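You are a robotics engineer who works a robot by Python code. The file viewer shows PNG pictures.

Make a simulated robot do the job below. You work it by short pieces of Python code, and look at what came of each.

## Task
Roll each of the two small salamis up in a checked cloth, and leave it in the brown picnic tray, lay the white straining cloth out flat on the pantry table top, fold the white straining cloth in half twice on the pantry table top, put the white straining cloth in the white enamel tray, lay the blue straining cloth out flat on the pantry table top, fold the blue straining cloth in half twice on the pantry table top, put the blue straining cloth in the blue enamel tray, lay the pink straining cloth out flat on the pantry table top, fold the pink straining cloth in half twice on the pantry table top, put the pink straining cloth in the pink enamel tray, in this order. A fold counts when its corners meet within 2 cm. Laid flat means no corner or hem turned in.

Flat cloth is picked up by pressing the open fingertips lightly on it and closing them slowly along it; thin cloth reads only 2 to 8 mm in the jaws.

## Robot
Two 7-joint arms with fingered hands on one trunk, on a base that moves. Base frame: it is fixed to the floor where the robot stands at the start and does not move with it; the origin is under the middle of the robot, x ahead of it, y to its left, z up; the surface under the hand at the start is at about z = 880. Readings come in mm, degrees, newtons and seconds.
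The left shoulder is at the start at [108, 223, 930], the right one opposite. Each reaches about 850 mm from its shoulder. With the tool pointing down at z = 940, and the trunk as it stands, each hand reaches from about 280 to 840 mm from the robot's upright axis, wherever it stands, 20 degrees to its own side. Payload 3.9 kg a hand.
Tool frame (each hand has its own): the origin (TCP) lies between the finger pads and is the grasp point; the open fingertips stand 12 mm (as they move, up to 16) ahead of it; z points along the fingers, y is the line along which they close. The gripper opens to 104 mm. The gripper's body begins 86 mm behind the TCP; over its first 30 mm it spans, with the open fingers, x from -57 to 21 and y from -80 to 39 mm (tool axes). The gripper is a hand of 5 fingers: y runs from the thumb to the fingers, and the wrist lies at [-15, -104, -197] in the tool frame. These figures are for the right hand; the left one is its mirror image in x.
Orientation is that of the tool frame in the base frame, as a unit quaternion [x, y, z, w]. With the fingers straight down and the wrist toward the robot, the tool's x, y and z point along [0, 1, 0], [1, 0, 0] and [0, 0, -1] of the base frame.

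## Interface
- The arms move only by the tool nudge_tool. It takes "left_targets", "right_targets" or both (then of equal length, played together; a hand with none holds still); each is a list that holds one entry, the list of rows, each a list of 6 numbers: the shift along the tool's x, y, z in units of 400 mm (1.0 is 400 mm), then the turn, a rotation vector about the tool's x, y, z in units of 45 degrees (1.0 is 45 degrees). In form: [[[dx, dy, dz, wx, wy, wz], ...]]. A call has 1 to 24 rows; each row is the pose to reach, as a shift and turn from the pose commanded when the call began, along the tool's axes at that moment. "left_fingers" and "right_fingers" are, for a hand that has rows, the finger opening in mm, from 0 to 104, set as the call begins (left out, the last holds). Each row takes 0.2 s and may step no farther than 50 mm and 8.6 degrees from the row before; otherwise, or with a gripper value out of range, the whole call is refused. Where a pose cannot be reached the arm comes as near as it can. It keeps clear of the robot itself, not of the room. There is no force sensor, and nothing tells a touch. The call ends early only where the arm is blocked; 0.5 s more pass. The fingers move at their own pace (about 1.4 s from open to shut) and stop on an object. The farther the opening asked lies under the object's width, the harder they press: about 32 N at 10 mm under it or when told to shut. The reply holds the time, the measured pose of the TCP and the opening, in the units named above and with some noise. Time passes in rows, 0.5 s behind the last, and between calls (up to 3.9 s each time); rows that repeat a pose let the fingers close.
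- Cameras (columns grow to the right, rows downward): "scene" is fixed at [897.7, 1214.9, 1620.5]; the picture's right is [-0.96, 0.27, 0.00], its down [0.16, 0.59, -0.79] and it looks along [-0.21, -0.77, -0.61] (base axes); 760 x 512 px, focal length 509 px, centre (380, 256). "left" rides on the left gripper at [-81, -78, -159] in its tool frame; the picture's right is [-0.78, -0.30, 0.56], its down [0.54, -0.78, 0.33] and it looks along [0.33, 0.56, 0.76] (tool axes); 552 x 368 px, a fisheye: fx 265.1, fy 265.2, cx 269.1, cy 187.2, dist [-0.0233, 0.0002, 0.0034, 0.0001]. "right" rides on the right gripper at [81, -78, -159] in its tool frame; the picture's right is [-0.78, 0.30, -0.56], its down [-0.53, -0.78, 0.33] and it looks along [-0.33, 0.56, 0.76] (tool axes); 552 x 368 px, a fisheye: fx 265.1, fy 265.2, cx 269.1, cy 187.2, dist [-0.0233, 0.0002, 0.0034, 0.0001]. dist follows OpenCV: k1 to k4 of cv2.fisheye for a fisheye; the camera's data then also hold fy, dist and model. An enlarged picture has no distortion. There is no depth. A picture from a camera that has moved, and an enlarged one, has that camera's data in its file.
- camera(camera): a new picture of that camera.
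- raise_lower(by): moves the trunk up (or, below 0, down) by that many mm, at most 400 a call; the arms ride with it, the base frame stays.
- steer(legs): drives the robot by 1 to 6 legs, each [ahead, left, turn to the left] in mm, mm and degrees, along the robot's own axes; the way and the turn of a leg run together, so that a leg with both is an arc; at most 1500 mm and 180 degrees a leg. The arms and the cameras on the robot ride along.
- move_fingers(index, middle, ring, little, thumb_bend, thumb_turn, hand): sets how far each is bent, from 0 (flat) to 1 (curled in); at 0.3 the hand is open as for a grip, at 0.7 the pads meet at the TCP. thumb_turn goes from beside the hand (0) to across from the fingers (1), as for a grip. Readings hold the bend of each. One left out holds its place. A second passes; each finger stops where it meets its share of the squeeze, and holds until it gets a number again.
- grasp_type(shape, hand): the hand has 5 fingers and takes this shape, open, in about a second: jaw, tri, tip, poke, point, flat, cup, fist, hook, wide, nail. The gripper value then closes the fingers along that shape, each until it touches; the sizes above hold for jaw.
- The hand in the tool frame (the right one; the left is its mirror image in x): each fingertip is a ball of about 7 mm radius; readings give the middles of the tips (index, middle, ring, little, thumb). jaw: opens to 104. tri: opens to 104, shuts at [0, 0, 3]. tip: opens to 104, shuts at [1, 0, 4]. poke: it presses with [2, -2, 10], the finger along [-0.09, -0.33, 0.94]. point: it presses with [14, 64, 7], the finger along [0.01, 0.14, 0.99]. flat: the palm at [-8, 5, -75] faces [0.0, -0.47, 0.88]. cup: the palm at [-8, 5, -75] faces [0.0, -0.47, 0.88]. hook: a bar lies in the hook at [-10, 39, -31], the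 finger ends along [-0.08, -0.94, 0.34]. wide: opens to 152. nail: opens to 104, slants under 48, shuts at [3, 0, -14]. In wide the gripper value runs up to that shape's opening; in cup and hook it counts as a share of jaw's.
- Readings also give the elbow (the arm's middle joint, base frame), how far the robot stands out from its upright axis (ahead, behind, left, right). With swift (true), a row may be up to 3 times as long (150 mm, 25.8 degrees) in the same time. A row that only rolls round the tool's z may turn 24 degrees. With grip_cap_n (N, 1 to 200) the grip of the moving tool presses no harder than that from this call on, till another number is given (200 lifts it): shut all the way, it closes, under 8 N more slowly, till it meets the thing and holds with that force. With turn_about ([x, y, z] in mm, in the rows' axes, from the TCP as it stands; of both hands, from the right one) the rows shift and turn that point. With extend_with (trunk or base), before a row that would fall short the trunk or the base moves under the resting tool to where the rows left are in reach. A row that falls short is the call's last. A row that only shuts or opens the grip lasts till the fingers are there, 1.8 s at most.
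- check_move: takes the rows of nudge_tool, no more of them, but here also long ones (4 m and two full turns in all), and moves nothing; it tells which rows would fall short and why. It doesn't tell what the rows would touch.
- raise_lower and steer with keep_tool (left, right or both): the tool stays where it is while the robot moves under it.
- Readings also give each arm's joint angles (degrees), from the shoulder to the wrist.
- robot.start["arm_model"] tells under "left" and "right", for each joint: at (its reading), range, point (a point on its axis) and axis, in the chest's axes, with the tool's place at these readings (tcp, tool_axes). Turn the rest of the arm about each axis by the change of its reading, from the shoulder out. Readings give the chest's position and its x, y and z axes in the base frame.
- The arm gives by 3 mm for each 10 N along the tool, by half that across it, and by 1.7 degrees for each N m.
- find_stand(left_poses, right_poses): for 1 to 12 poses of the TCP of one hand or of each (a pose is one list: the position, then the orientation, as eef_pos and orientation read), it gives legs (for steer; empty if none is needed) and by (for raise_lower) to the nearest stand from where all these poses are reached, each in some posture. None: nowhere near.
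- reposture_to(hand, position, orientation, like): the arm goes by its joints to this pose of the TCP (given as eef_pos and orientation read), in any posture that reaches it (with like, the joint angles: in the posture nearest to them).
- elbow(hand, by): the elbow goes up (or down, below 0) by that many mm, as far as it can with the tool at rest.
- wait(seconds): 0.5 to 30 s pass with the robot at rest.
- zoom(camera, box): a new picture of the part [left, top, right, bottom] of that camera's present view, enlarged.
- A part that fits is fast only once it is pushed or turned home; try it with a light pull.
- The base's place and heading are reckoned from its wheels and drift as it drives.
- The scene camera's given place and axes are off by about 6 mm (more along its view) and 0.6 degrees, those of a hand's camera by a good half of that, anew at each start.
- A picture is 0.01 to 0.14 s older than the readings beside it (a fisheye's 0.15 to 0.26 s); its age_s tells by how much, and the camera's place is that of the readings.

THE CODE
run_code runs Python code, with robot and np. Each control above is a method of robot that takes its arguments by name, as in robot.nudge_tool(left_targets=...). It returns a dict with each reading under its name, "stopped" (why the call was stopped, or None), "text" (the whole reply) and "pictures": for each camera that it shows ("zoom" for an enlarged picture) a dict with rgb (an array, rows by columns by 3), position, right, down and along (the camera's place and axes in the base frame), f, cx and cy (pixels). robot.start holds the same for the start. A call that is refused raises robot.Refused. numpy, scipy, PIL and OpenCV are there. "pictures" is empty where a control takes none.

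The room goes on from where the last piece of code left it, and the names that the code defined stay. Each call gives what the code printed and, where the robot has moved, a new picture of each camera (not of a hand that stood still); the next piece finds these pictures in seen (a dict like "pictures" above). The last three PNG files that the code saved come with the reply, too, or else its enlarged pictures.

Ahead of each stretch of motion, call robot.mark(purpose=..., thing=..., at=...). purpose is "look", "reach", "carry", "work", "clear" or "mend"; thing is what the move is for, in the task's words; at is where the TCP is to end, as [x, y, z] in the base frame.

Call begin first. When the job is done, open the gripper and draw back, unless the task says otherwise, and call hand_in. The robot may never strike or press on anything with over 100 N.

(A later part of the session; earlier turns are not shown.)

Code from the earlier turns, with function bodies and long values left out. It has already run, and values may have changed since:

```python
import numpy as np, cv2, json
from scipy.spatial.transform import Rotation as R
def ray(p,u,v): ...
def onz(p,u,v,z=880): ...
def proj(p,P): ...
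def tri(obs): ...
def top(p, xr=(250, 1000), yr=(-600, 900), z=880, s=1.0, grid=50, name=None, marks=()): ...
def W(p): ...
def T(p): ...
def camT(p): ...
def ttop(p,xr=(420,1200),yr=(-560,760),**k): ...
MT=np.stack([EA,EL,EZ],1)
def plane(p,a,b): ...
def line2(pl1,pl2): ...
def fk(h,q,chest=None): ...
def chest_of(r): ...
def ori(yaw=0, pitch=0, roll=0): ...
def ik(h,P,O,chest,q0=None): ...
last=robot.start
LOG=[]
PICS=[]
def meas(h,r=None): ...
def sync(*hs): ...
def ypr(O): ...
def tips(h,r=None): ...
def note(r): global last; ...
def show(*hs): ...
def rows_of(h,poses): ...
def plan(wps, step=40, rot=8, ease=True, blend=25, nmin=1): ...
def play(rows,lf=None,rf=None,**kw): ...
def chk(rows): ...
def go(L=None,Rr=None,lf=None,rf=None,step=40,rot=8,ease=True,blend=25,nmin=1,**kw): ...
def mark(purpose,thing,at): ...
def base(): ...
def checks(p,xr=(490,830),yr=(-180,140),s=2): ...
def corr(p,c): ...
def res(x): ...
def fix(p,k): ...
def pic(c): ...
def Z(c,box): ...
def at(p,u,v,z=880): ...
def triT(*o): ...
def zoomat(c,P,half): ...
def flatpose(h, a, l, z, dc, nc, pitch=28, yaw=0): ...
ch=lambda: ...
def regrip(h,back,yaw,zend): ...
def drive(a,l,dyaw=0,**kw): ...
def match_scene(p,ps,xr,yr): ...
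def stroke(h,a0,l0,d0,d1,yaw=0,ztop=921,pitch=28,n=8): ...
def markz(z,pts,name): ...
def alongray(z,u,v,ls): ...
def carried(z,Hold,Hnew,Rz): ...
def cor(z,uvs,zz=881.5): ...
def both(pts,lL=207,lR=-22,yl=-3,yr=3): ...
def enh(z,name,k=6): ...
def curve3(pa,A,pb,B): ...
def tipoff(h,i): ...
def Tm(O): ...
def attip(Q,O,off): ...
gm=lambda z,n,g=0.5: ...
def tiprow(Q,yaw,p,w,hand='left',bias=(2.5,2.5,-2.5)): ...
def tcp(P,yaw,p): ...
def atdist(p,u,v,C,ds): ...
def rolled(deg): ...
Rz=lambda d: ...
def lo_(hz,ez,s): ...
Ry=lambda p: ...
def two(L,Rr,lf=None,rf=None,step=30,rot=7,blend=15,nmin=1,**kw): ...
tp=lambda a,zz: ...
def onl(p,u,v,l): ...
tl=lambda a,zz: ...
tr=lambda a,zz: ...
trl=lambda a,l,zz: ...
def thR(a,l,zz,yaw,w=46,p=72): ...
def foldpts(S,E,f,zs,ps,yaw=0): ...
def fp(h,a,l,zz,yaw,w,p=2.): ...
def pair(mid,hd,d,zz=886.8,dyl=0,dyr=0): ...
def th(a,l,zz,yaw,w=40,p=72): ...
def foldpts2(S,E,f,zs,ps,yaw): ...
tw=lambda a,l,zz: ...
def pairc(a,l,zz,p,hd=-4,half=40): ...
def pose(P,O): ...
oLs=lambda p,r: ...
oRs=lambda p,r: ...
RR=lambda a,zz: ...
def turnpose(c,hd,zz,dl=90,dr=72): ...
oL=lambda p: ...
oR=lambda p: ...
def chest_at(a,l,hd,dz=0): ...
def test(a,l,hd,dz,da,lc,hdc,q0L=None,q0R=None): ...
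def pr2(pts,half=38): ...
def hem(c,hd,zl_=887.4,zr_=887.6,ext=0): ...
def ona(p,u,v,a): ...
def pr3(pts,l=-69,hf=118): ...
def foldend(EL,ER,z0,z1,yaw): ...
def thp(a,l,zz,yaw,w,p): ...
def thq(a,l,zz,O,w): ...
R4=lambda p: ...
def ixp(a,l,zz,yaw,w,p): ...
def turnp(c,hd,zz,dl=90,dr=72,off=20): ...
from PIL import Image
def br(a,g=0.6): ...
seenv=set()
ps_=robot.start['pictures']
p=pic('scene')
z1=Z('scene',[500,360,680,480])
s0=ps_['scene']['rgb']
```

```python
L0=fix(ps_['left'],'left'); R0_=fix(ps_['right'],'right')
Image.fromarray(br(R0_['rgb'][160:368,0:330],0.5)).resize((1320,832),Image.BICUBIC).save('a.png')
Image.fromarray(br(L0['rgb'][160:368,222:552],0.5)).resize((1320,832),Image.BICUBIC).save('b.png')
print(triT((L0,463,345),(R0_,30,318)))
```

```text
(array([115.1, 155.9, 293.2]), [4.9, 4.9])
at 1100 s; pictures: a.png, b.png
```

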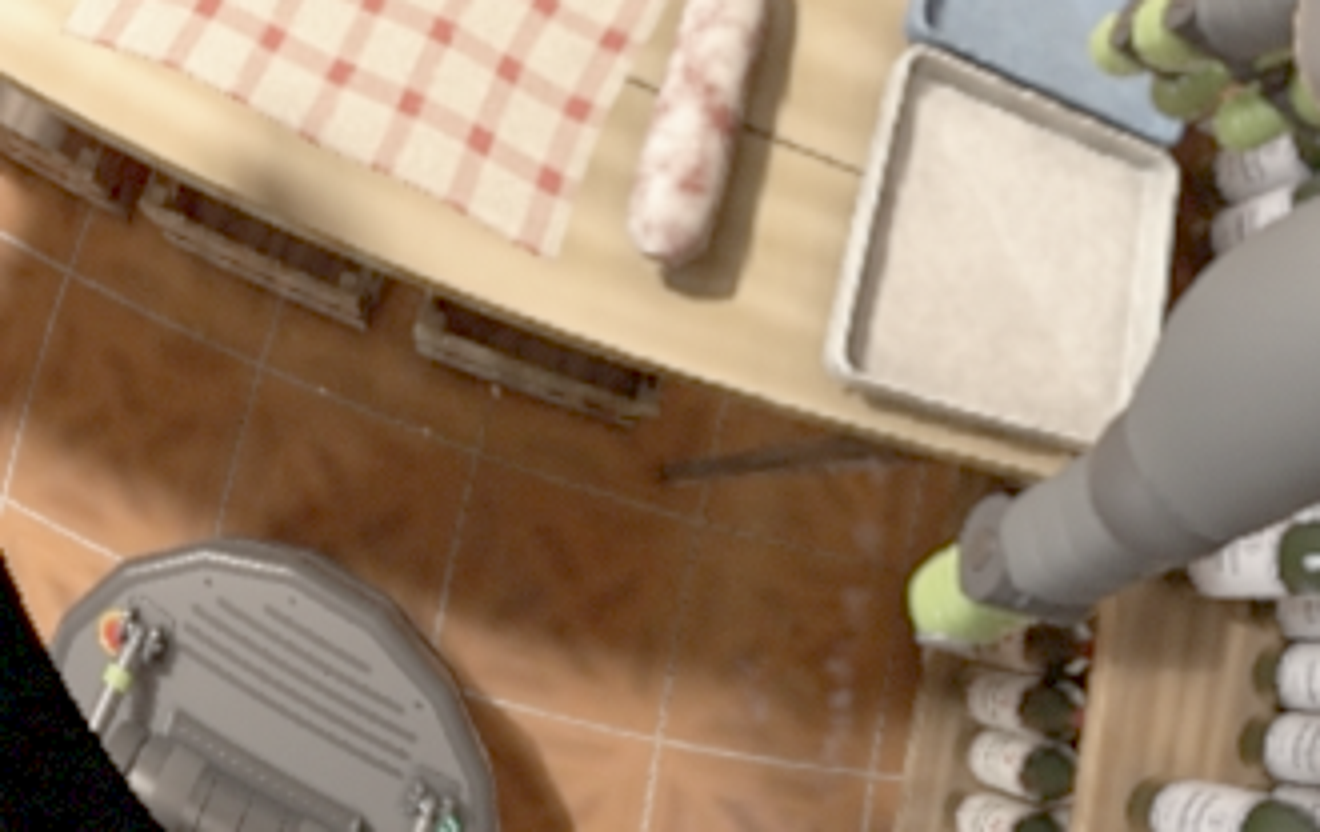

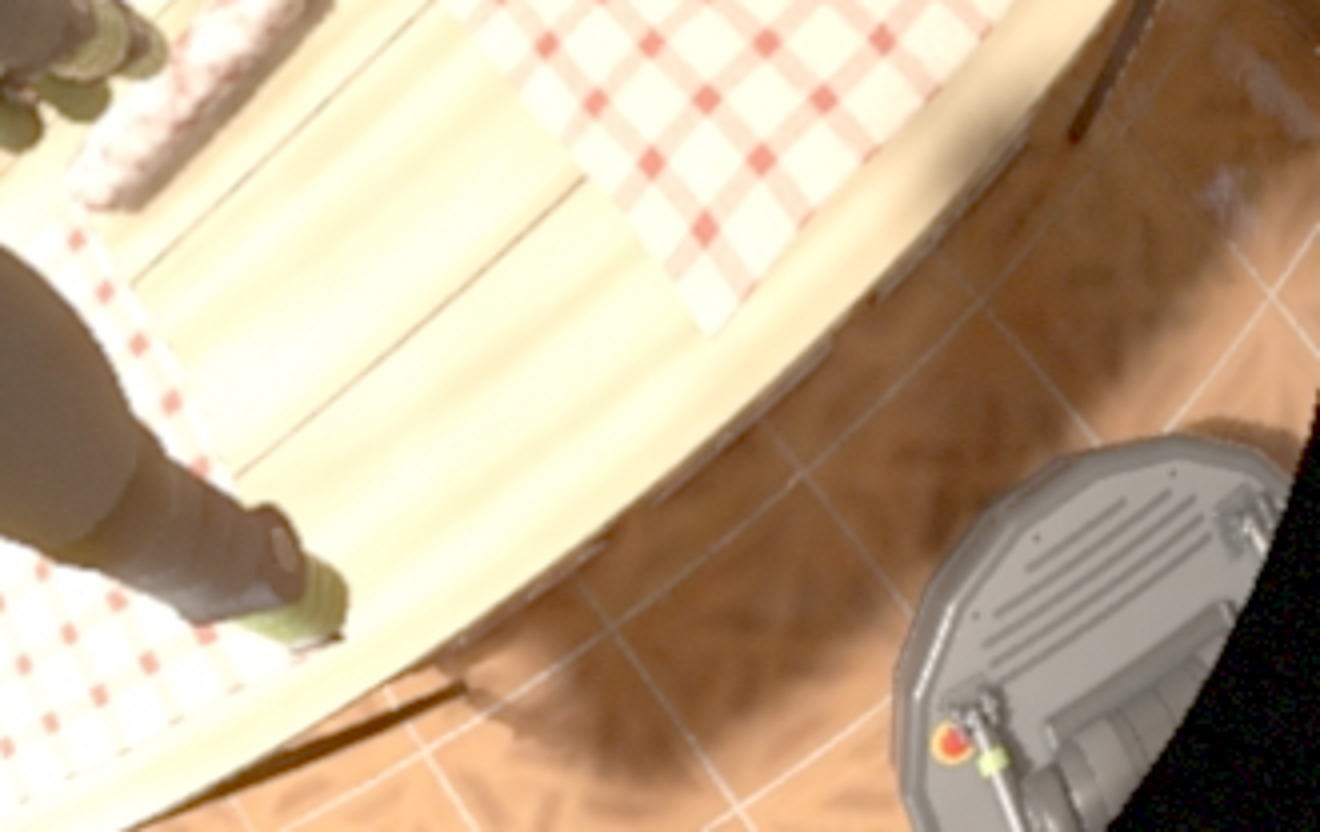

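```python
fR=lambda u,v:(u/4-0.375,v/4+160-0.375); fL=lambda u,v:(u/4+222-0.375,v/4+160-0.375)
print('leg foot',cor(R0_,[fR(662,473)],0),cor(L0,[fL(1075,140),fL(466,688)],0))
print('crate foot',cor(R0_,[fR(420,352),fR(628,424),fR(362,328),fR(165,240)],0))
print('crate foot L',cor(L0,[fL(880,303),fL(1028,148),fL(660,502),fL(830,355)],0))
print('screws',triT((L0,*fL(975,615)),(R0_,*fR(208,582))),triT((L0,*fL(1036,539)),(R0_,*fR(293,601))),triT((L0,*fL(1173,474)),(R0_,*fR(419,705))))
for zz in (150,220,260):
    o=cor(R0_,[fR(*x) for x in [(50,640),(120,562),(225,537),(320,555),(410,615),(465,695),(495,790)]],zz); print(zz,o.tolist(),np.linalg.norm(o-[-2,-2],axis=1).round())
print('shelf foot',cor(R0_,[fR(895,825),fR(922,655)],100))
```

```text
leg foot [[ 487.6 -402.9]] [[ 482.2 -404.5]
 [ 481.8  635.8]]
crate foot [[ 532.8  -60.3]
 [ 536.  -344.6]
 [ 533.3   21.2]
 [ 531.4  315.2]]
crate foot L [[ 530.3  -70.6]
 [ 524.  -349.5]
 [ 530.3  292.7]
 [ 527.7   18.2]]
screws (array([200.9,  82. , 258.4]), [0.2, 0.2]) (array([215.2,  -8.4, 253. ]), [0.3, 0.3]) (array([ 155. , -154.5,  258.2]), [0.7, 0.7])
150 [[39.8, 278.7], [161.6, 210.7], [238.7, 94.8], [260.9, -16.1], [231.2, -128.6], [161.0, -205.0], [59.1, -254.6]] [284. 268. 259. 263. 265. 260. 260.]
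220 [[59.4, 255.0], [174.1, 190.8], [246.9, 81.5], [267.8, -23.0], [239.8, -129.0], [173.7, -201.0], [77.6, -247.8]] [264. 261. 263. 271. 273. 265. 258.]
260 [[70.5, 241.4], [181.3, 179.5], [251.5, 74.0], [271.7, -26.9], [244.7, -129.3], [180.9, -198.8], [88.1, -243.9]] [254. 258. 265. 275. 278. 269. 258.]
shelf foot [[  88.  -762.2]
 [ 327.8 -761.7]]
at 1100 s; pictures: none, as the robot has not moved
```

```python
def equiv(P,O,stand):
    b=base(); Rr_=Rz(b[2]-stand[2]); return np.r_[b[:2],0]+Rr_@(P-np.r_[stand[0],stand[1],0]),Rr_@O
def ask(a,zz,p,stand,lc=-388,hd=-2):
    l_,r_=pairc(a,lc,zz,p,hd,38.5)
    ps={}
    for h,(P,O) in (('left',l_),('right',r_)):
        P2,O2=equiv(P,O,stand); ps[h]=list(W(P2))+list(R.from_matrix(MT@O2).as_quat())
    r=robot.find_stand(left_poses=[[float(x) for x in ps['left']]],right_poses=[[float(x) for x in ps['right']]])
    return r['text'][:300]
for a in (1000,1030,1050,1070,1090,1110,1130):
    print(a,ask(a,1008,58,(243,-200,-7)))
```

```text
1000 legs: [[75.0, 0.0, 0.0]]
by: -100.0
1030 legs: [[150.0, 0.0, 0.0]]
by: 0.0
1050 legs: [[75.0, 0.0, 0.0]]
by: -200.0
1070 legs: [[150.0, 0.0, 0.0]]
by: -100.0
1090 legs: [[150.0, 0.0, 0.0]]
by: -100.0
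1110 legs: [[150.0, 0.0, 0.0]]
by: -200.0
1130 legs: [[150.0, 0.0, 0.0]]
by: -200.0
at 1100 s; pictures: scene
```

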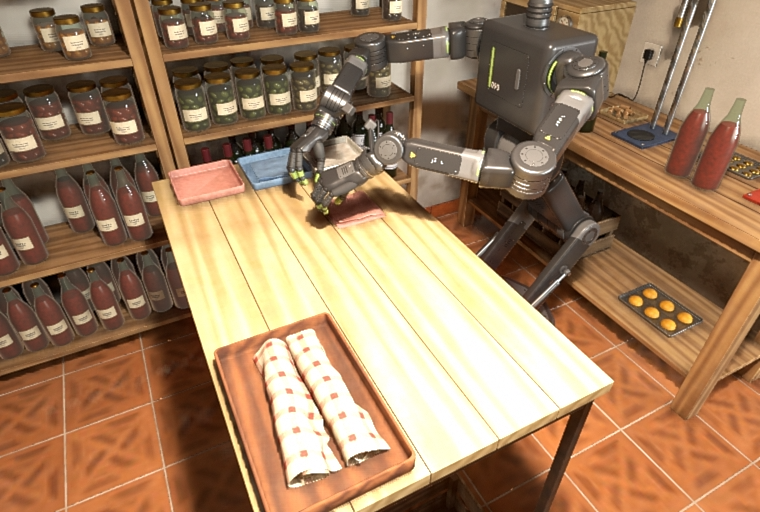

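```python
def ask2(a,zz,p,stand,lc=-388,hd=-2):
    l_,r_=pairc(a,lc,zz,p,hd,38.5)
    rows={h+'_targets':[rows_of(h,[equiv(P,O,stand)])] for h,(P,O) in (('left',l_),('right',r_))}
    t=robot.check_move(**rows)['text'][:500]
    c=chest_at(*stand,0)
    qL,eL,_=ik('left',*l_,c,last['left_joint angles']); qR,eR,_=ik('right',*r_,c,last['right_joint angles'])
    return f'{eL:.0f}/{eR:.0f} {qL.round()} {qR.round()}\n   '+t
for a in (960,1000,1030,1060,1090):
    print(a,ask2(a,1008,58,(243,-200,-7)))
```

```text
960 0/0 [ 68.   6. -85.  51. -56. -31. 134.] [ 66.  29. -77.  53.  48.  21.  30.]
   every row is in reach
left fingertips at the last pose, as now bent (base frame): [[858.0, 18.0, 1019.0], [861.0, 34.0, 1017.0], [861.0, 52.0, 1018.0], [855.0, 69.0, 1024.0], [838.0, 24.0, 986.0]]
right fingertips at the last pose, as now bent (base frame): [[876.0, -41.0, 1026.0], [888.0, -53.0, 1024.0], [897.0, -67.0, 1025.0], [901.0, -85.0, 1031.0], [863.0, -57.0, 992.0]]
1000 0/0 [  77.   -4. -113.   29.  -55.  -31.  165.] [ 73.  18. -92.  29.  48.  31.  44.]
   every row is in reach
left fingertips at the last pose, as now bent (base frame): [[896.0, 30.0, 1019.0], [899.0, 46.0, 1017.0], [899.0, 64.0, 1018.0], [893.0, 81.0, 1024.0], [876.0, 37.0, 986.0]]
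right fingertips at the last pose, as now bent (base frame): [[914.0, -28.0, 1026.0], [926.0, -41.0, 1024.0], [935.0, -55.0, 1025.0], [939.0, -72.0, 1031.0], [901.0, -44.0, 992.0]]
1030 14/13 [ 71. -13. -60.   7.  50.  21.  10.] [ 74.   6. -97.   7.  44.  36.  56.]
   left hand would fall short: row 1 (row 1: the arm is stretched; short by 9.0 mm and 2.0 degrees; the last pose is in reach with the trunk moved by -150.0 mm; with extend_with the robot looks for a place from which the rows are in reach)
right hand would fall short: row 1 (row 1: the arm is stretched; short by 9.0 mm and 2.0 degrees; the last pose is in reach with the trunk moved by -150.0 mm; with extend_with the robot looks for a place from which the rows are in reach)
left fingertips at the la
1060 39/37 [ 72. -13. -45.   7.  34.  17.  11.] [ 74.   5. -82.   7.  29.  31.  55.]
   left hand would fall short: row 1 (row 1: the arm is stretched; short by 36.0 mm and 8.0 degrees; the last pose is in reach with the trunk moved by -200.0 mm; with extend_with the robot looks for a place from which the rows are in reach)
right hand would fall short: row 1 (row 1: the arm is stretched; short by 36.0 mm and 8.0 degrees; the last pose is in reach with the trunk moved by -200.0 mm; with extend_with the robot looks for a place from which the rows are in reach)
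left fingertips at the 
1090 65/62 [ 73. -12. -50.   7.  41.  16.   9.] [ 75.   4. -75.   7.  24.  27.  54.]
   left hand would fall short: row 1 (row 1: the arm is stretched; short by 65.0 mm and 13.0 degrees; the last pose is in reach with the trunk moved by -250.0 mm; with extend_with the robot looks for a place from which the rows are in reach)
right hand would fall short: row 1 (row 1: the arm is stretched; short by 66.0 mm and 14.0 degrees; the last pose is in reach with the trunk moved by -250.0 mm; with extend_with the robot looks for a place from which the rows are in reach)
left fingertips at th
at 1100 s; pictures: scene
```

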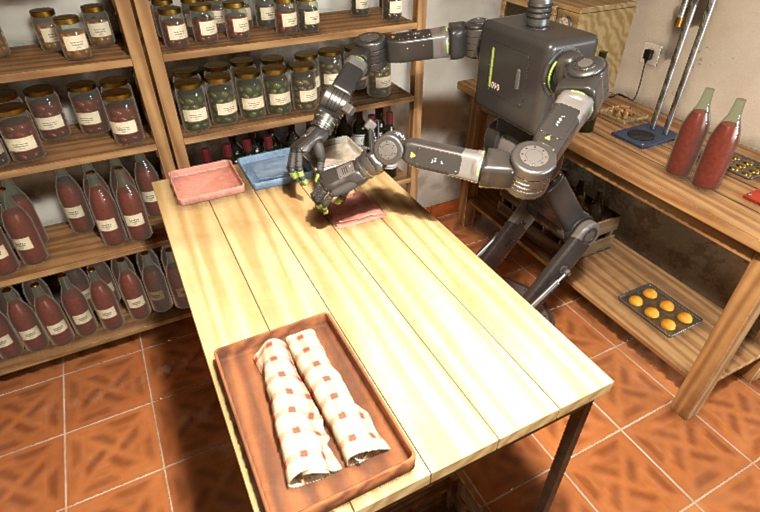

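```python
import re
def by_of(a,zz,p,stand,lc=-388,hd=-2):
    l_,r_=pairc(a,lc,zz,p,hd,38.5)
    rows={h+'_targets':[rows_of(h,[equiv(P,O,stand)])] for h,(P,O) in (('left',l_),('right',r_))}
    t=robot.check_move(**rows)['text']
    return re.findall(r'(left|right) hand would fall short.*?(trunk moved by -?[\d.]+|\))',t)
for a in range(1015,1150,8): print(a,by_of(a,1008,58,(243,-200,-7)))
def chest_b(a,l,hd,fw,zc,pit):
    Rr_=Rz(hd); return np.array([a,l,0])+Rr_@np.array([fw,0,zc]), Rr_@R.from_euler('y',pit,degrees=True).as_matrix()
for a in (1100,1120,1140):
    l_,r_=pairc(a,-388,1008,58,-2,38.5); c=chest_b(243,-200,-7,74,943,20.3)
    print(a,ik('left',*l_,c,[90,0,-70,20,-50,-30,130])[1],ik('right',*r_,c,[90,10,-70,20,48,20,30])[1])
```

```text
1015 []
1023 []
1031 [('left', 'trunk moved by -150.0'), ('right', 'trunk moved by -150.0')]
1039 [('left', 'trunk moved by -150.0'), ('right', 'trunk moved by -150.0')]
1047 [('left', 'trunk moved by -150.0'), ('right', 'trunk moved by -200.0')]
1055 [('left', 'trunk moved by -200.0'), ('right', 'trunk moved by -200.0')]
1063 [('left', 'trunk moved by -200.0'), ('right', 'trunk moved by -200.0')]
1071 [('left', 'trunk moved by -200.0'), ('right', 'trunk moved by -250.0')]
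1079 [('left', 'trunk moved by -250.0'), ('right', 'trunk moved by -250.0')]
1087 [('left', 'trunk moved by -250.0'), ('right', 'trunk moved by -250.0')]
1095 [('left', 'trunk moved by -150.0'), ('right', 'trunk moved by -300.0')]
1103 [('left', 'trunk moved by -300.0'), ('right', 'trunk moved by -300.0')]
1111 [('left', 'trunk moved by -200.0'), ('right', 'trunk moved by -200.0')]
1119 [('left', 'trunk moved by -200.0'), ('right', 'trunk moved by -250.0')]
1127 [('left', 'trunk moved by -250.0'), ('right', 'trunk moved by -250.0')]
1135 [('left', 'trunk moved by -250.0'), ('right', ')')]
1143 [('left', 'trunk moved by -250.0'), ('right', 'trunk moved by -300.0')]
1100 0.008789204986856035 0.008451974375148573
1120 0.011019657443927878 0.009331538790915948
1140 0.020134039413024517 2.0729451156793184
at 1100 s; pictures: scene
```

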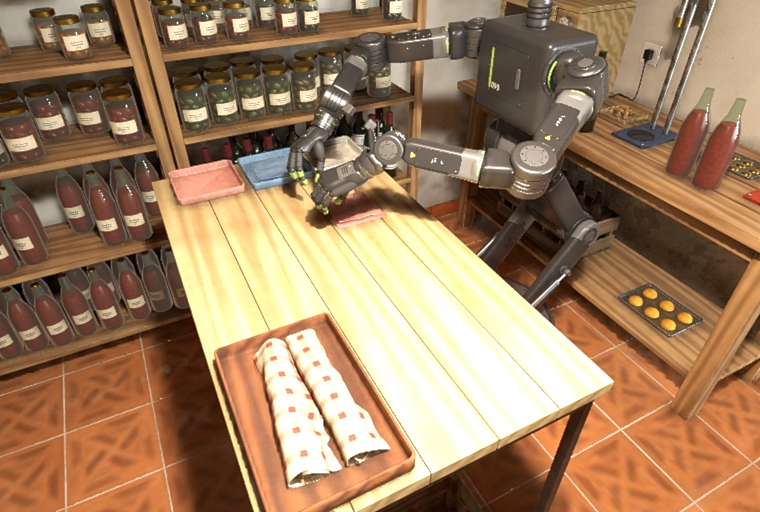

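```python
import linecache
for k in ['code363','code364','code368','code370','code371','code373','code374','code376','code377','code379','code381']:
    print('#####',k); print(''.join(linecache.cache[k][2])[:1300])
p=zoomat('scene',[655,-70,885],35); print(cor(p,[(640,308)],883)); 
pl=pic('left'); pr=pic('right'); print(cor(pl,[(484,313),(412,221),(293,288)],885),cor(pr,[(55,327),(243,296),(124,225)],885))
```

```text
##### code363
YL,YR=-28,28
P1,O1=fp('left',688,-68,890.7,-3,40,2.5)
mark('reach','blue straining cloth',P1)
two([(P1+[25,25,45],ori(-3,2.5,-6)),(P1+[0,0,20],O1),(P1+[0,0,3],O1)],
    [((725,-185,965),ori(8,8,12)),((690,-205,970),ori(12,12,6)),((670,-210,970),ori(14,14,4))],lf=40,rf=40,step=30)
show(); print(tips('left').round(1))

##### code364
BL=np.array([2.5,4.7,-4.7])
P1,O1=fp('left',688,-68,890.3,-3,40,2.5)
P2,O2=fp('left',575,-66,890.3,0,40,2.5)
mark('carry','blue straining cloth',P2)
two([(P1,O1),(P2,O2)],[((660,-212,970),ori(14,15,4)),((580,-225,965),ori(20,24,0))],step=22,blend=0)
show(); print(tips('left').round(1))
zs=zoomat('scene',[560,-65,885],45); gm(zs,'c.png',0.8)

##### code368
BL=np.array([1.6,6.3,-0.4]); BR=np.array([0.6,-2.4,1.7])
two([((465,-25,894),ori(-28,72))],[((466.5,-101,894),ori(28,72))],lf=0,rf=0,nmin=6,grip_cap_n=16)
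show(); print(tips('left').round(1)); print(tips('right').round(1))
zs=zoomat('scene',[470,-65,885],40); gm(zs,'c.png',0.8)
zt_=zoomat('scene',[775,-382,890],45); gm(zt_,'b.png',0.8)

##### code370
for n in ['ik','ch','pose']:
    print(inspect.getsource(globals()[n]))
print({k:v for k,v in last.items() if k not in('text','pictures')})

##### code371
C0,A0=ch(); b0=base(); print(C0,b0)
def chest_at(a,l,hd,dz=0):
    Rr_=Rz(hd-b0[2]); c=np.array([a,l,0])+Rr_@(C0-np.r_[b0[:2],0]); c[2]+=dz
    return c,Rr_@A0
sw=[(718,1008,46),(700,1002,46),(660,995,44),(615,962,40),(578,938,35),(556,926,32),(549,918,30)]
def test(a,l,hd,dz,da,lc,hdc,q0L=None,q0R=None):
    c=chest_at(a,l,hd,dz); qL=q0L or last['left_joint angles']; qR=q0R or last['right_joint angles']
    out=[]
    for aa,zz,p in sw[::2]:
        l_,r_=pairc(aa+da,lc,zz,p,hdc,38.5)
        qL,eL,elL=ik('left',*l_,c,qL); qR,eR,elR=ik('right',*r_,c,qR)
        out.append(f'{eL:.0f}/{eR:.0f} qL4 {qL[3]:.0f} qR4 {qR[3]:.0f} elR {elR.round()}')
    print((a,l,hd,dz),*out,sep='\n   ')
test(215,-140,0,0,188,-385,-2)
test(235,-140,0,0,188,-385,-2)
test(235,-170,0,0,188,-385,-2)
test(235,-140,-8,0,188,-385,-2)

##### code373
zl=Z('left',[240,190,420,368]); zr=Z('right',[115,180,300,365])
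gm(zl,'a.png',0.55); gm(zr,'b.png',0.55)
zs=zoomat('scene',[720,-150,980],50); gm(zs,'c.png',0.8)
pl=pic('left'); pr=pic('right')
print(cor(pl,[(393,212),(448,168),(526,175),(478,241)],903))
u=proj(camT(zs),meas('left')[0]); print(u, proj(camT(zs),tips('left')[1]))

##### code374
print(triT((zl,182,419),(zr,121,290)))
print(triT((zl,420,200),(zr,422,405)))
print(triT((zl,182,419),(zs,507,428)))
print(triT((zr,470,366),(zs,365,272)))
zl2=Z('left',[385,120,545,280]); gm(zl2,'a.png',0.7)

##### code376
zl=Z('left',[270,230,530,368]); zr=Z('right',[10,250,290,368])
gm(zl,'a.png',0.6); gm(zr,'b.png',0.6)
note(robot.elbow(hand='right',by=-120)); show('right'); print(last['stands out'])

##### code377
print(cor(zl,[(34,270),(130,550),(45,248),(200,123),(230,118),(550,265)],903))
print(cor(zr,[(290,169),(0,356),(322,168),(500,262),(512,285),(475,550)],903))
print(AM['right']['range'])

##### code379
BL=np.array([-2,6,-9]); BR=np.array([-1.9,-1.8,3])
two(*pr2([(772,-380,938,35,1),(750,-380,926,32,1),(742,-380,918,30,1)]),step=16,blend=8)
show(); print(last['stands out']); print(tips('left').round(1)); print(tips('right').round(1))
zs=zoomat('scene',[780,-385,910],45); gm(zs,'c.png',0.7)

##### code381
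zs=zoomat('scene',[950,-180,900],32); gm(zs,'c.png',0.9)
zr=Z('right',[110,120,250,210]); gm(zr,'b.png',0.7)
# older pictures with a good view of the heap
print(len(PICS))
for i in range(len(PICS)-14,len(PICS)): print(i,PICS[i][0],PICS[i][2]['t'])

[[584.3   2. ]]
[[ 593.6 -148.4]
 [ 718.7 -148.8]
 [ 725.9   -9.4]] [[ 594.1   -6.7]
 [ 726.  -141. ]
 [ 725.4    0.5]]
at 1100 s; pictures: 2648_zoom.png
```

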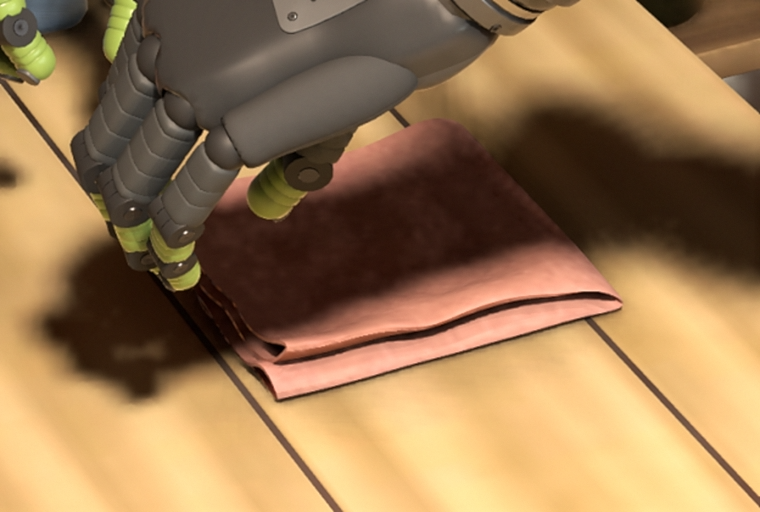

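```python
YL,YR=-28,28
BL=np.array([2.7,5,-3.]); BR=np.array([4,0,3.])
P1,O1=fp('left',712,-25,892,0,40,2.5)
mark('work','pink straining cloth (press the fold flat)',P1)
two([(P1+[15,3,40],ori(-3,4,-6)),(P1+[0,0,18],O1),(P1,O1)],
    [((725,-185,968),ori(8,8,12)),((695,-205,970),ori(12,12,6)),((680,-210,970),ori(14,14,4))],lf=40,rf=40,step=22,blend=8)
show(); print(tips('left').round(1))
zs=zoomat('scene',[670,-65,885],35); gm(zs,'c.png',0.8)
```

```text
left P [686.3 -24.8 896.5] ypr [-0.6  2.5  1. ] err [ 4.7  7.7 -1.3] w 40.0 elb [ 408.  244. 1099.] q [69, 23, -80, 85, 34, -72, 66]
right P [ 679.5 -210.6  969.6] ypr [13.7 14.   3.9] err [ 3.5 -0.6  2.6] w 38.0 elb [ 375. -516. 1193.] q [88, 42, -100, 102, 39, -48, 71]
[[714.  -31.1 893.4]
 [713.9 -13.  894.2]
 [713.4   2.6 897.9]
 [715.2  18.1 910.7]
 [658.6 -25.  892.4]]
at 1103 s; pictures: scene, right, left, c.png
```

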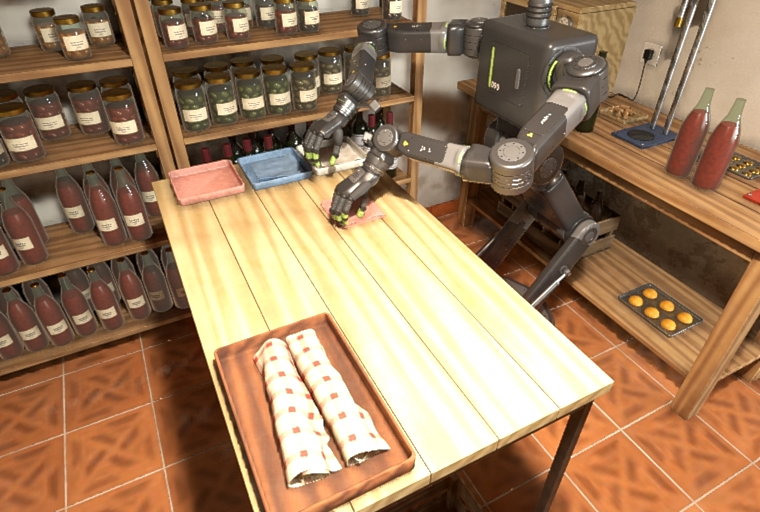

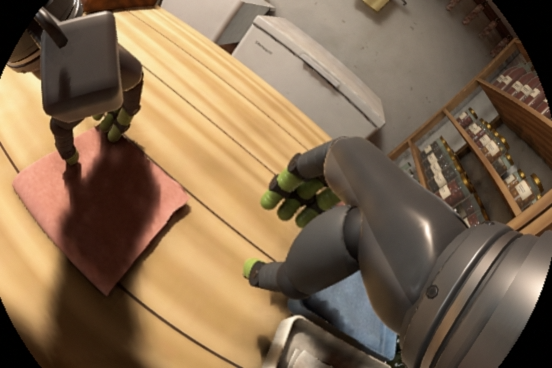

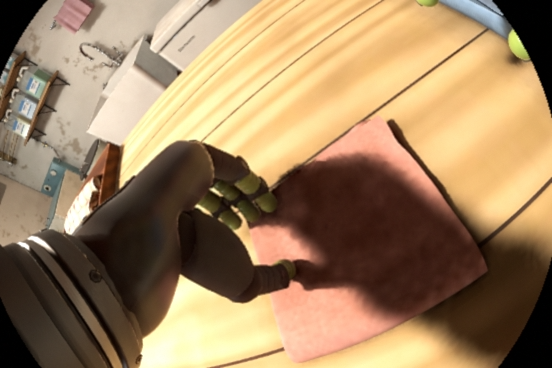

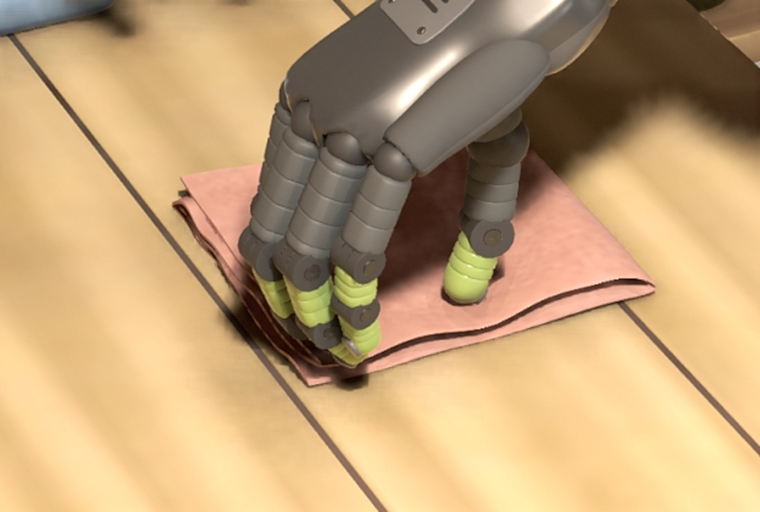

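```python
BL=np.array([4.5,7.5,-1.5])
P2,O2=fp('left',680,-74,890.3,0,40,2.5)
mark('reach','pink straining cloth',P2)
two([(P1+[0,0,20],O1),(P2+[0,0,24],O2),(P2+[0,0,14],O2)],None,step=18,blend=8)
show('left'); print(tips('left').round(1))
zs=zoomat('scene',[690,-65,885],28); gm(zs,'c.png',0.8)
zd=zoomat('scene',[716,-8,888],12); gm(zd,'b.png',0.8)
za=zoomat('right',[720,-138,888],16); zb=zoomat('left',[720,-138,888],20); Image.fromarray(np.hstack([br(za['rgb']),br(zb['rgb'])])).save('a.png')
```

```text
left P [651.8 -76.5 906.5] ypr [-0.5  2.5  1. ] err [ 4.   7.5 -2.1] w 40.0 elb [ 417.  213. 1102.] q [70, 18, -81, 89, 32, -79, 72]
[[679.5 -82.7 903.4]
 [679.4 -64.6 904.2]
 [678.9 -49.1 907.9]
 [680.7 -33.5 920.7]
 [624.1 -76.7 902.4]]
at 1105 s; pictures: scene, left, c.png, b.png, a.png
```

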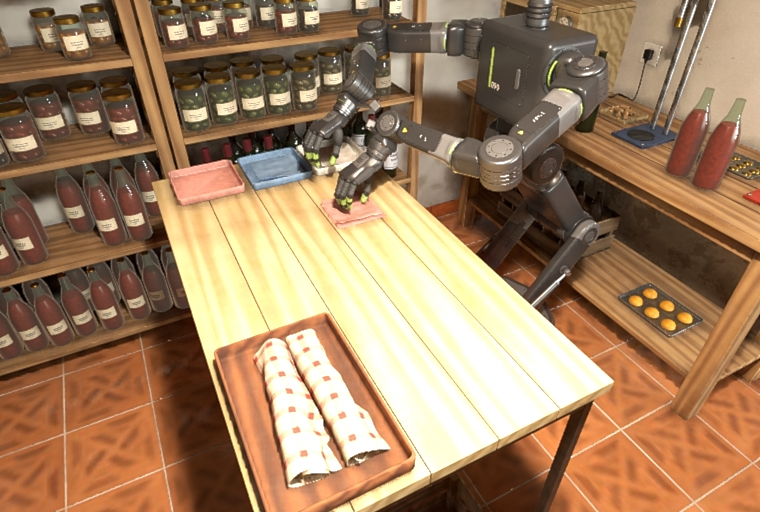

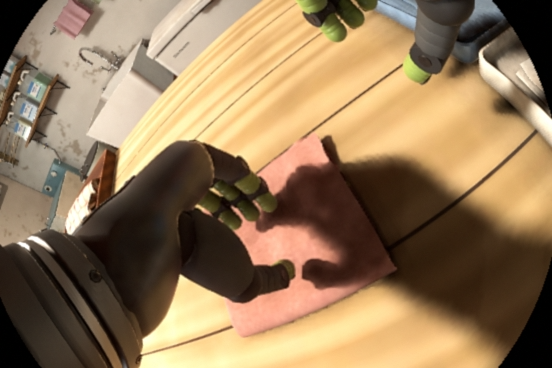

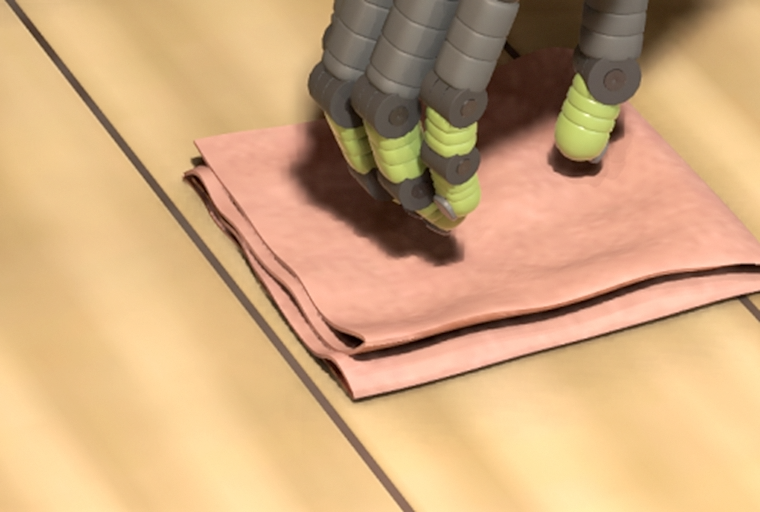

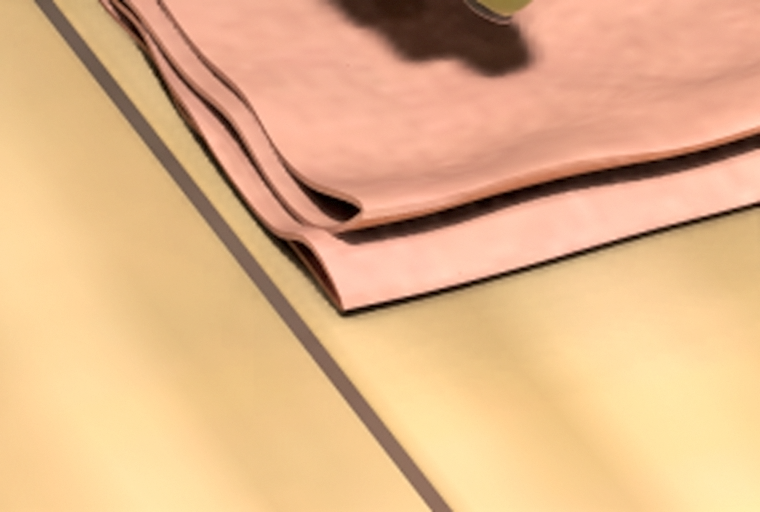

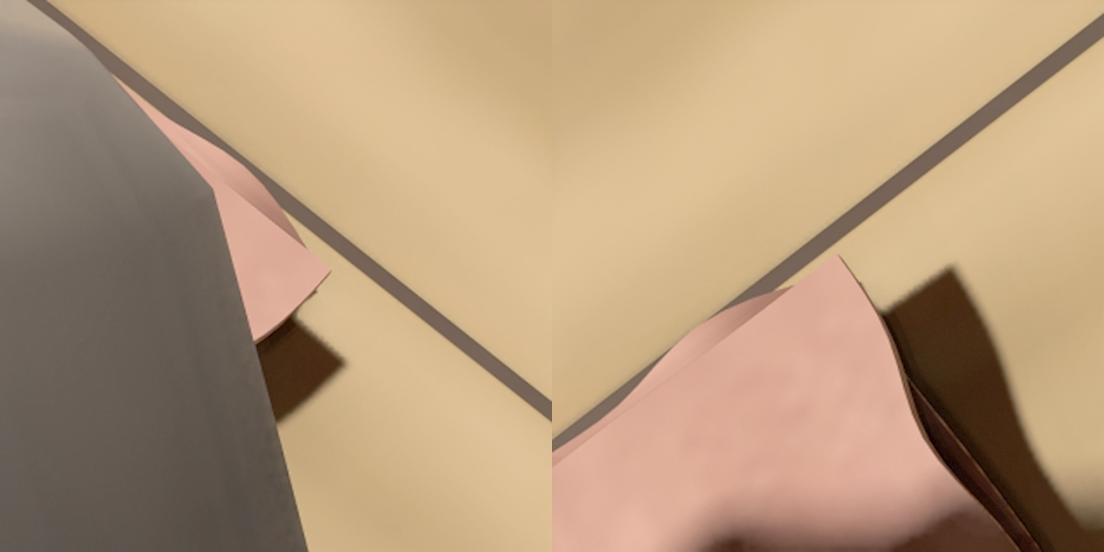

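```python
zd=zoomat('scene',[720,-132,886],10); gm(zd,'b.png',0.9)
```

```text
at 1105 s; pictures: b.png
```

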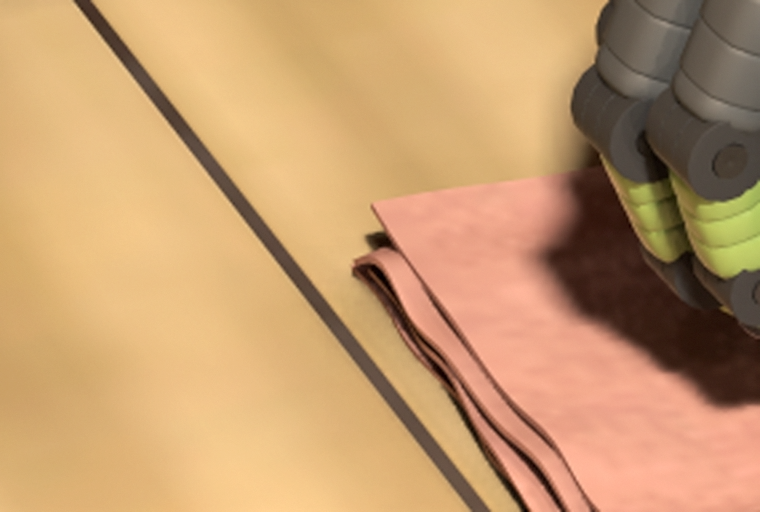

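```python
BL=np.array([3.8,7.5,-2.4])
P2,O2=fp('left',680,-74,890.3,0,40,2.5)
P3,O3=fp('left',542,-73,890.3,0,40,2.5)
mark('carry','pink straining cloth',P3)
two([(P2+[0,0,4],O2),(P2,O2)],None,step=10,blend=0)
BL=np.array([3,7,-2.8])
two([(P3,O3)],[((535,-230,957),ori(24,32,0))],step=20,blend=0)
show(); print(tips('left').round(1))
zs=zoomat('scene',[520,-70,885],45); gm(zs,'c.png',0.8)
```

```text
left P [513.3 -73.8 894.3] ypr [-0.5  2.2  0.9] err [ 1.9  8.7 -1.6] w 40.5 elb [ 390.  243. 1066.] q [63, 23, -85, 117, 24, -96, 86]
right P [ 536.3 -230.2  955.4] ypr [23.7 32.1 -0.1] err [ 5.3 -0.2  1.4] w 38.0 elb [ 268. -596. 1147.] q [68, 64, -98, 134, -11, -49, 89]
[[541.  -80.  891.1]
 [540.8 -61.9 891.9]
 [540.3 -46.4 895.6]
 [542.2 -30.8 908.3]
 [485.5 -74.  890.3]]
at 1108 s; pictures: scene, right, left, c.png
```

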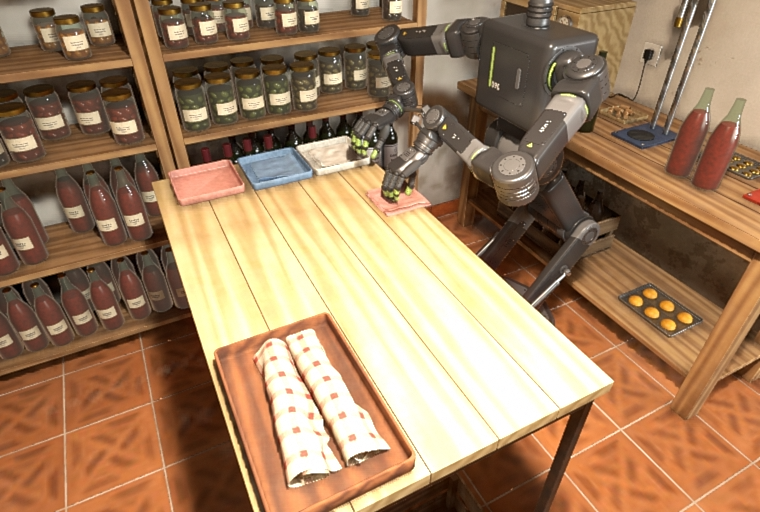

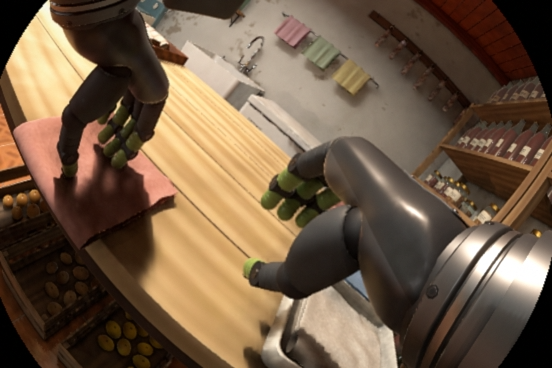

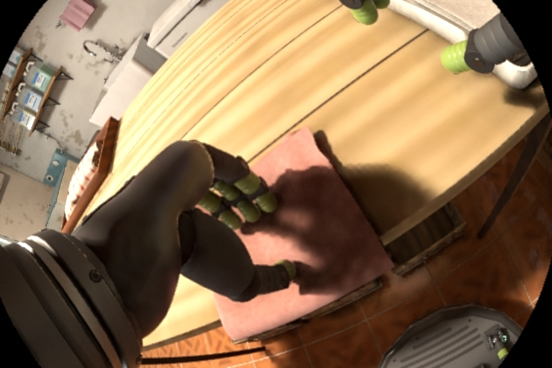

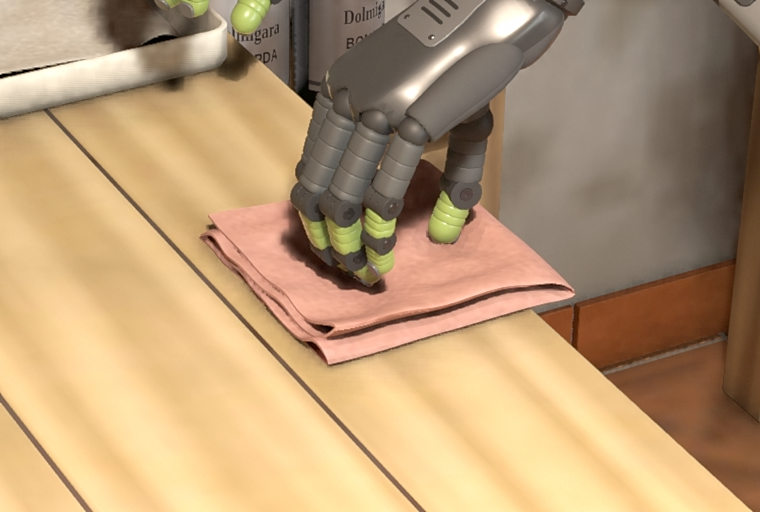

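```python
pl=pic('left'); pr=pic('right')
print(cor(pl,[(230,341),(392,268)],883), cor(pr,[(78,248),(15,128)],883)); print(cor(zs,[(574,292),(329,362),(201,238)],883))
zl=Z('left',[205,235,415,360]); gm(zl,'a.png',0.6)
```

```text
[[ 450.4    0.6]
 [ 452.1 -140.3]] [[ 453.  -141.5]
 [ 455.2   -0. ]]
[[ 450.6   -1. ]
 [ 584.9    0.7]
 [ 589.4 -128.6]]
at 1108 s; pictures: a.png
```

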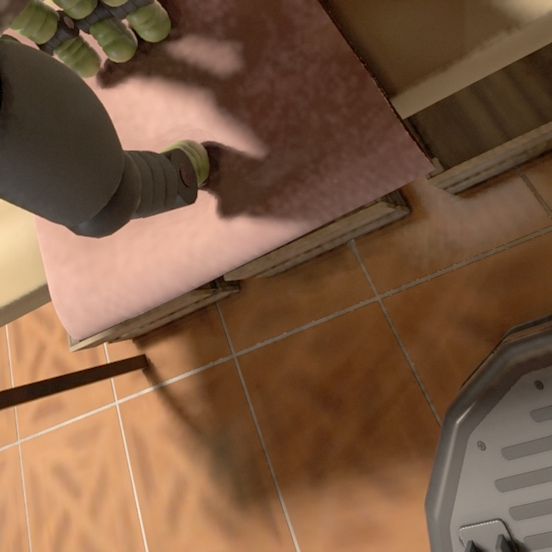

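```python
lL,lR=-30,-111
mark('carry','pink straining cloth',P3+[-4,0,0])
two([(P3+[-4,0,0],O3)],None,step=20,blend=0)
BL=np.array([3.3,9.3,-1.5]); BR=np.array([4.5,0.8,2.])
mark('reach','pink straining cloth',[465,-70,893])
Lw=[((508,-71,918),ori(0,6)),((470,lL+8,932),ori(-20,38)),((430,lL+6,897),ori(-27,66)),th(428,lL+2,848,-28)]
Rw=[((512,-212,950),ori(25,36)),((470,-172,935),ori(27,46)),((430,lR-12,897),ori(28,66)),th(428,lR-2,848,28)]
two(Lw,Rw,lf=40,rf=40,step=30)
show(); print(tips('left').round(1)); print(tips('right').round(1))
zs=zoomat('scene',[470,-70,885],40); gm(zs,'c.png',0.8)
```

```text
left P [433.4 -27.8 875.3] ypr [-28.7  71.6   1.1] err [ 3.9 12.1 -1.3] w 40.3 elb [ 275.  340. 1009.] q [41, 42, -117, 110, -93, -82, 125]
right P [ 433.8 -108.9  874.7] ypr [27.4 72.1 -0.2] err [5.5 2.4 1.6] w 38.0 elb [ 256. -490.  973.] q [33, 37, -106, 108, -94, -78, 120]
[[441.4 -39.5 900. ]
 [449.6 -23.4 900.2]
 [454.   -8.  901.2]
 [451.9  11.  907.5]
 [428.  -24.8 847.9]]
[[ 442.3  -97.5  899. ]
 [ 449.3 -113.6  899.1]
 [ 454.1 -128.7  900.9]
 [ 450.4 -147.1  906.7]
 [ 429.3 -111.1  847.2]]
at 1113 s; pictures: scene, right, left, c.png
```

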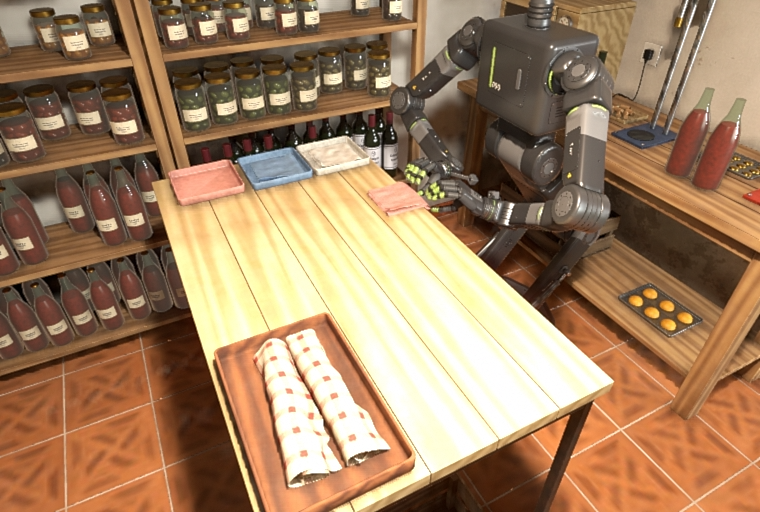

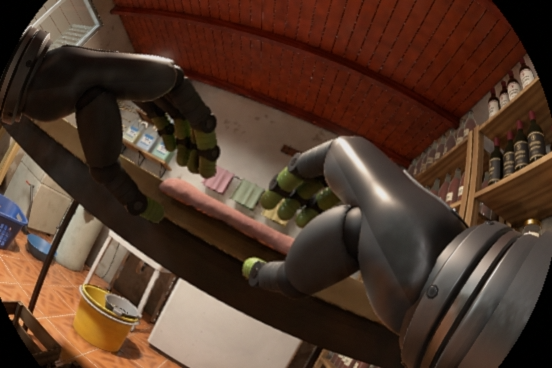

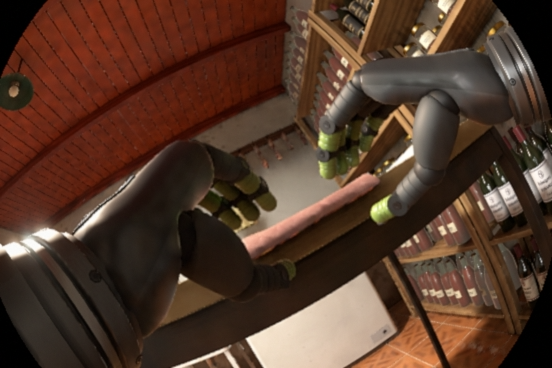

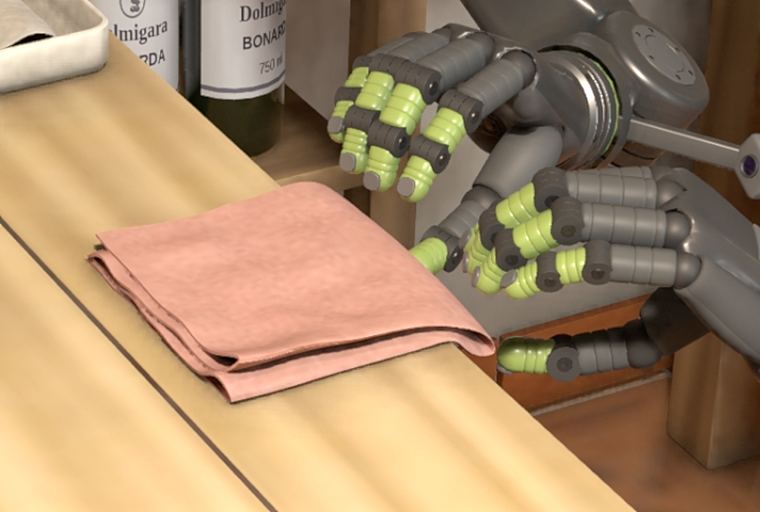

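```python
print(onl(zs,495,346,-1),onl(zs,484,356,-1))
pl=pic('left'); pr=pic('right')
print(onl(pr,160,190,-1), onl(pl,378,184,-140))
zl=zoomat('left',[452,-100,875],45); zr=zoomat('right',[452,-40,875],45)
Image.fromarray(np.hstack([br(zl['rgb']),br(zr['rgb'])])).save('a.png')
for nm,z_,l_ in (('L',zl,-111),('R',zr,-30)):
    print(nm,[proj(camT(z_),[450,l_,zz]).round().tolist() for zz in (862,870,880)])
```

```text
[451.7  -1.  871.7] [457.   -1.  868.1]
[465.3  -1.  869.6] [ 455.4 -140.   868.7]
L [[368.0, 307.0], [338.0, 262.0], [301.0, 207.0]]
R [[189.0, 311.0], [219.0, 265.0], [256.0, 208.0]]
at 1113 s; pictures: a.png
```

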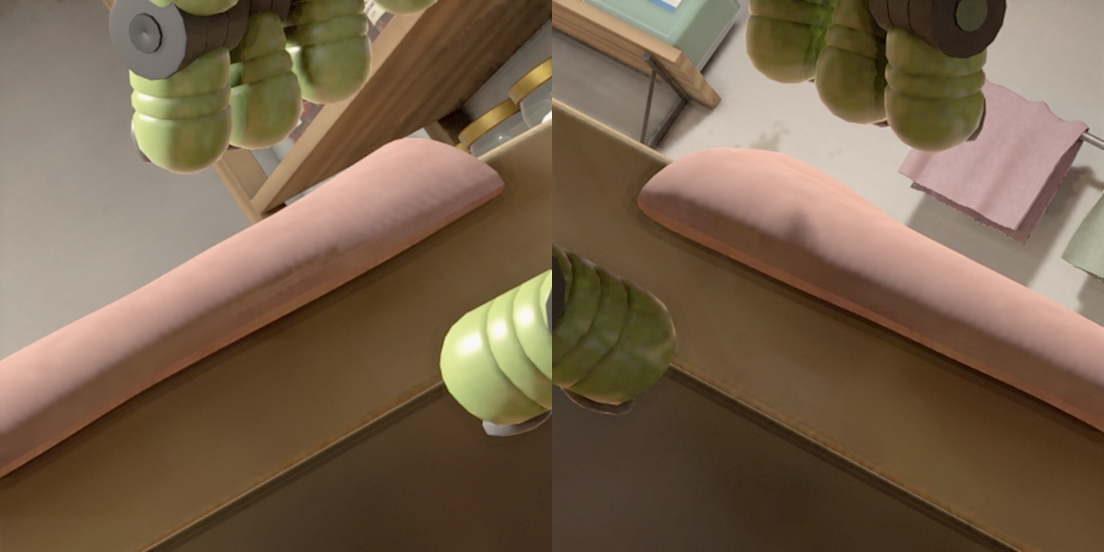

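```python
BL=np.array([4.2,11.3,-1.]); BR=np.array([5.4,2.1,1.6])
mark('reach','pink straining cloth',[465,-70,893])
two([th(457,lL,852.5,-28),th(462,lL,867,-28)],[th(459,lR,852.5,28),th(463.5,lR,867,28)],step=16,blend=5)
show(); print(tips('left').round(1)); print(tips('right').round(1))
zs=zoomat('scene',[470,-70,885],40); gm(zs,'c.png',0.8)
```

```text
left P [467.3 -33.4 891.8] ypr [-28.7  71.5   0.9] err [ 4.7 10.4 -3.3] w 40.3 elb [ 286.  342. 1024.] q [46, 42, -115, 111, -89, -79, 126]
right P [ 469.5 -109.2  894. ] ypr [27.5 72.  -0.1] err [6.5 1.4 1.5] w 38.0 elb [ 275. -500.  988.] q [36, 38, -104, 109, -90, -74, 121]
[[475.4 -45.2 916.5]
 [483.6 -29.  916.7]
 [488.  -13.7 917.6]
 [485.9   5.4 923.9]
 [461.9 -30.6 864.4]]
[[ 478.   -97.8  918.3]
 [ 485.  -113.9  918.3]
 [ 489.8 -129.   920.2]
 [ 486.2 -147.4  925.9]
 [ 464.9 -111.4  866.5]]
at 1114 s; pictures: scene, right, left, c.png
```

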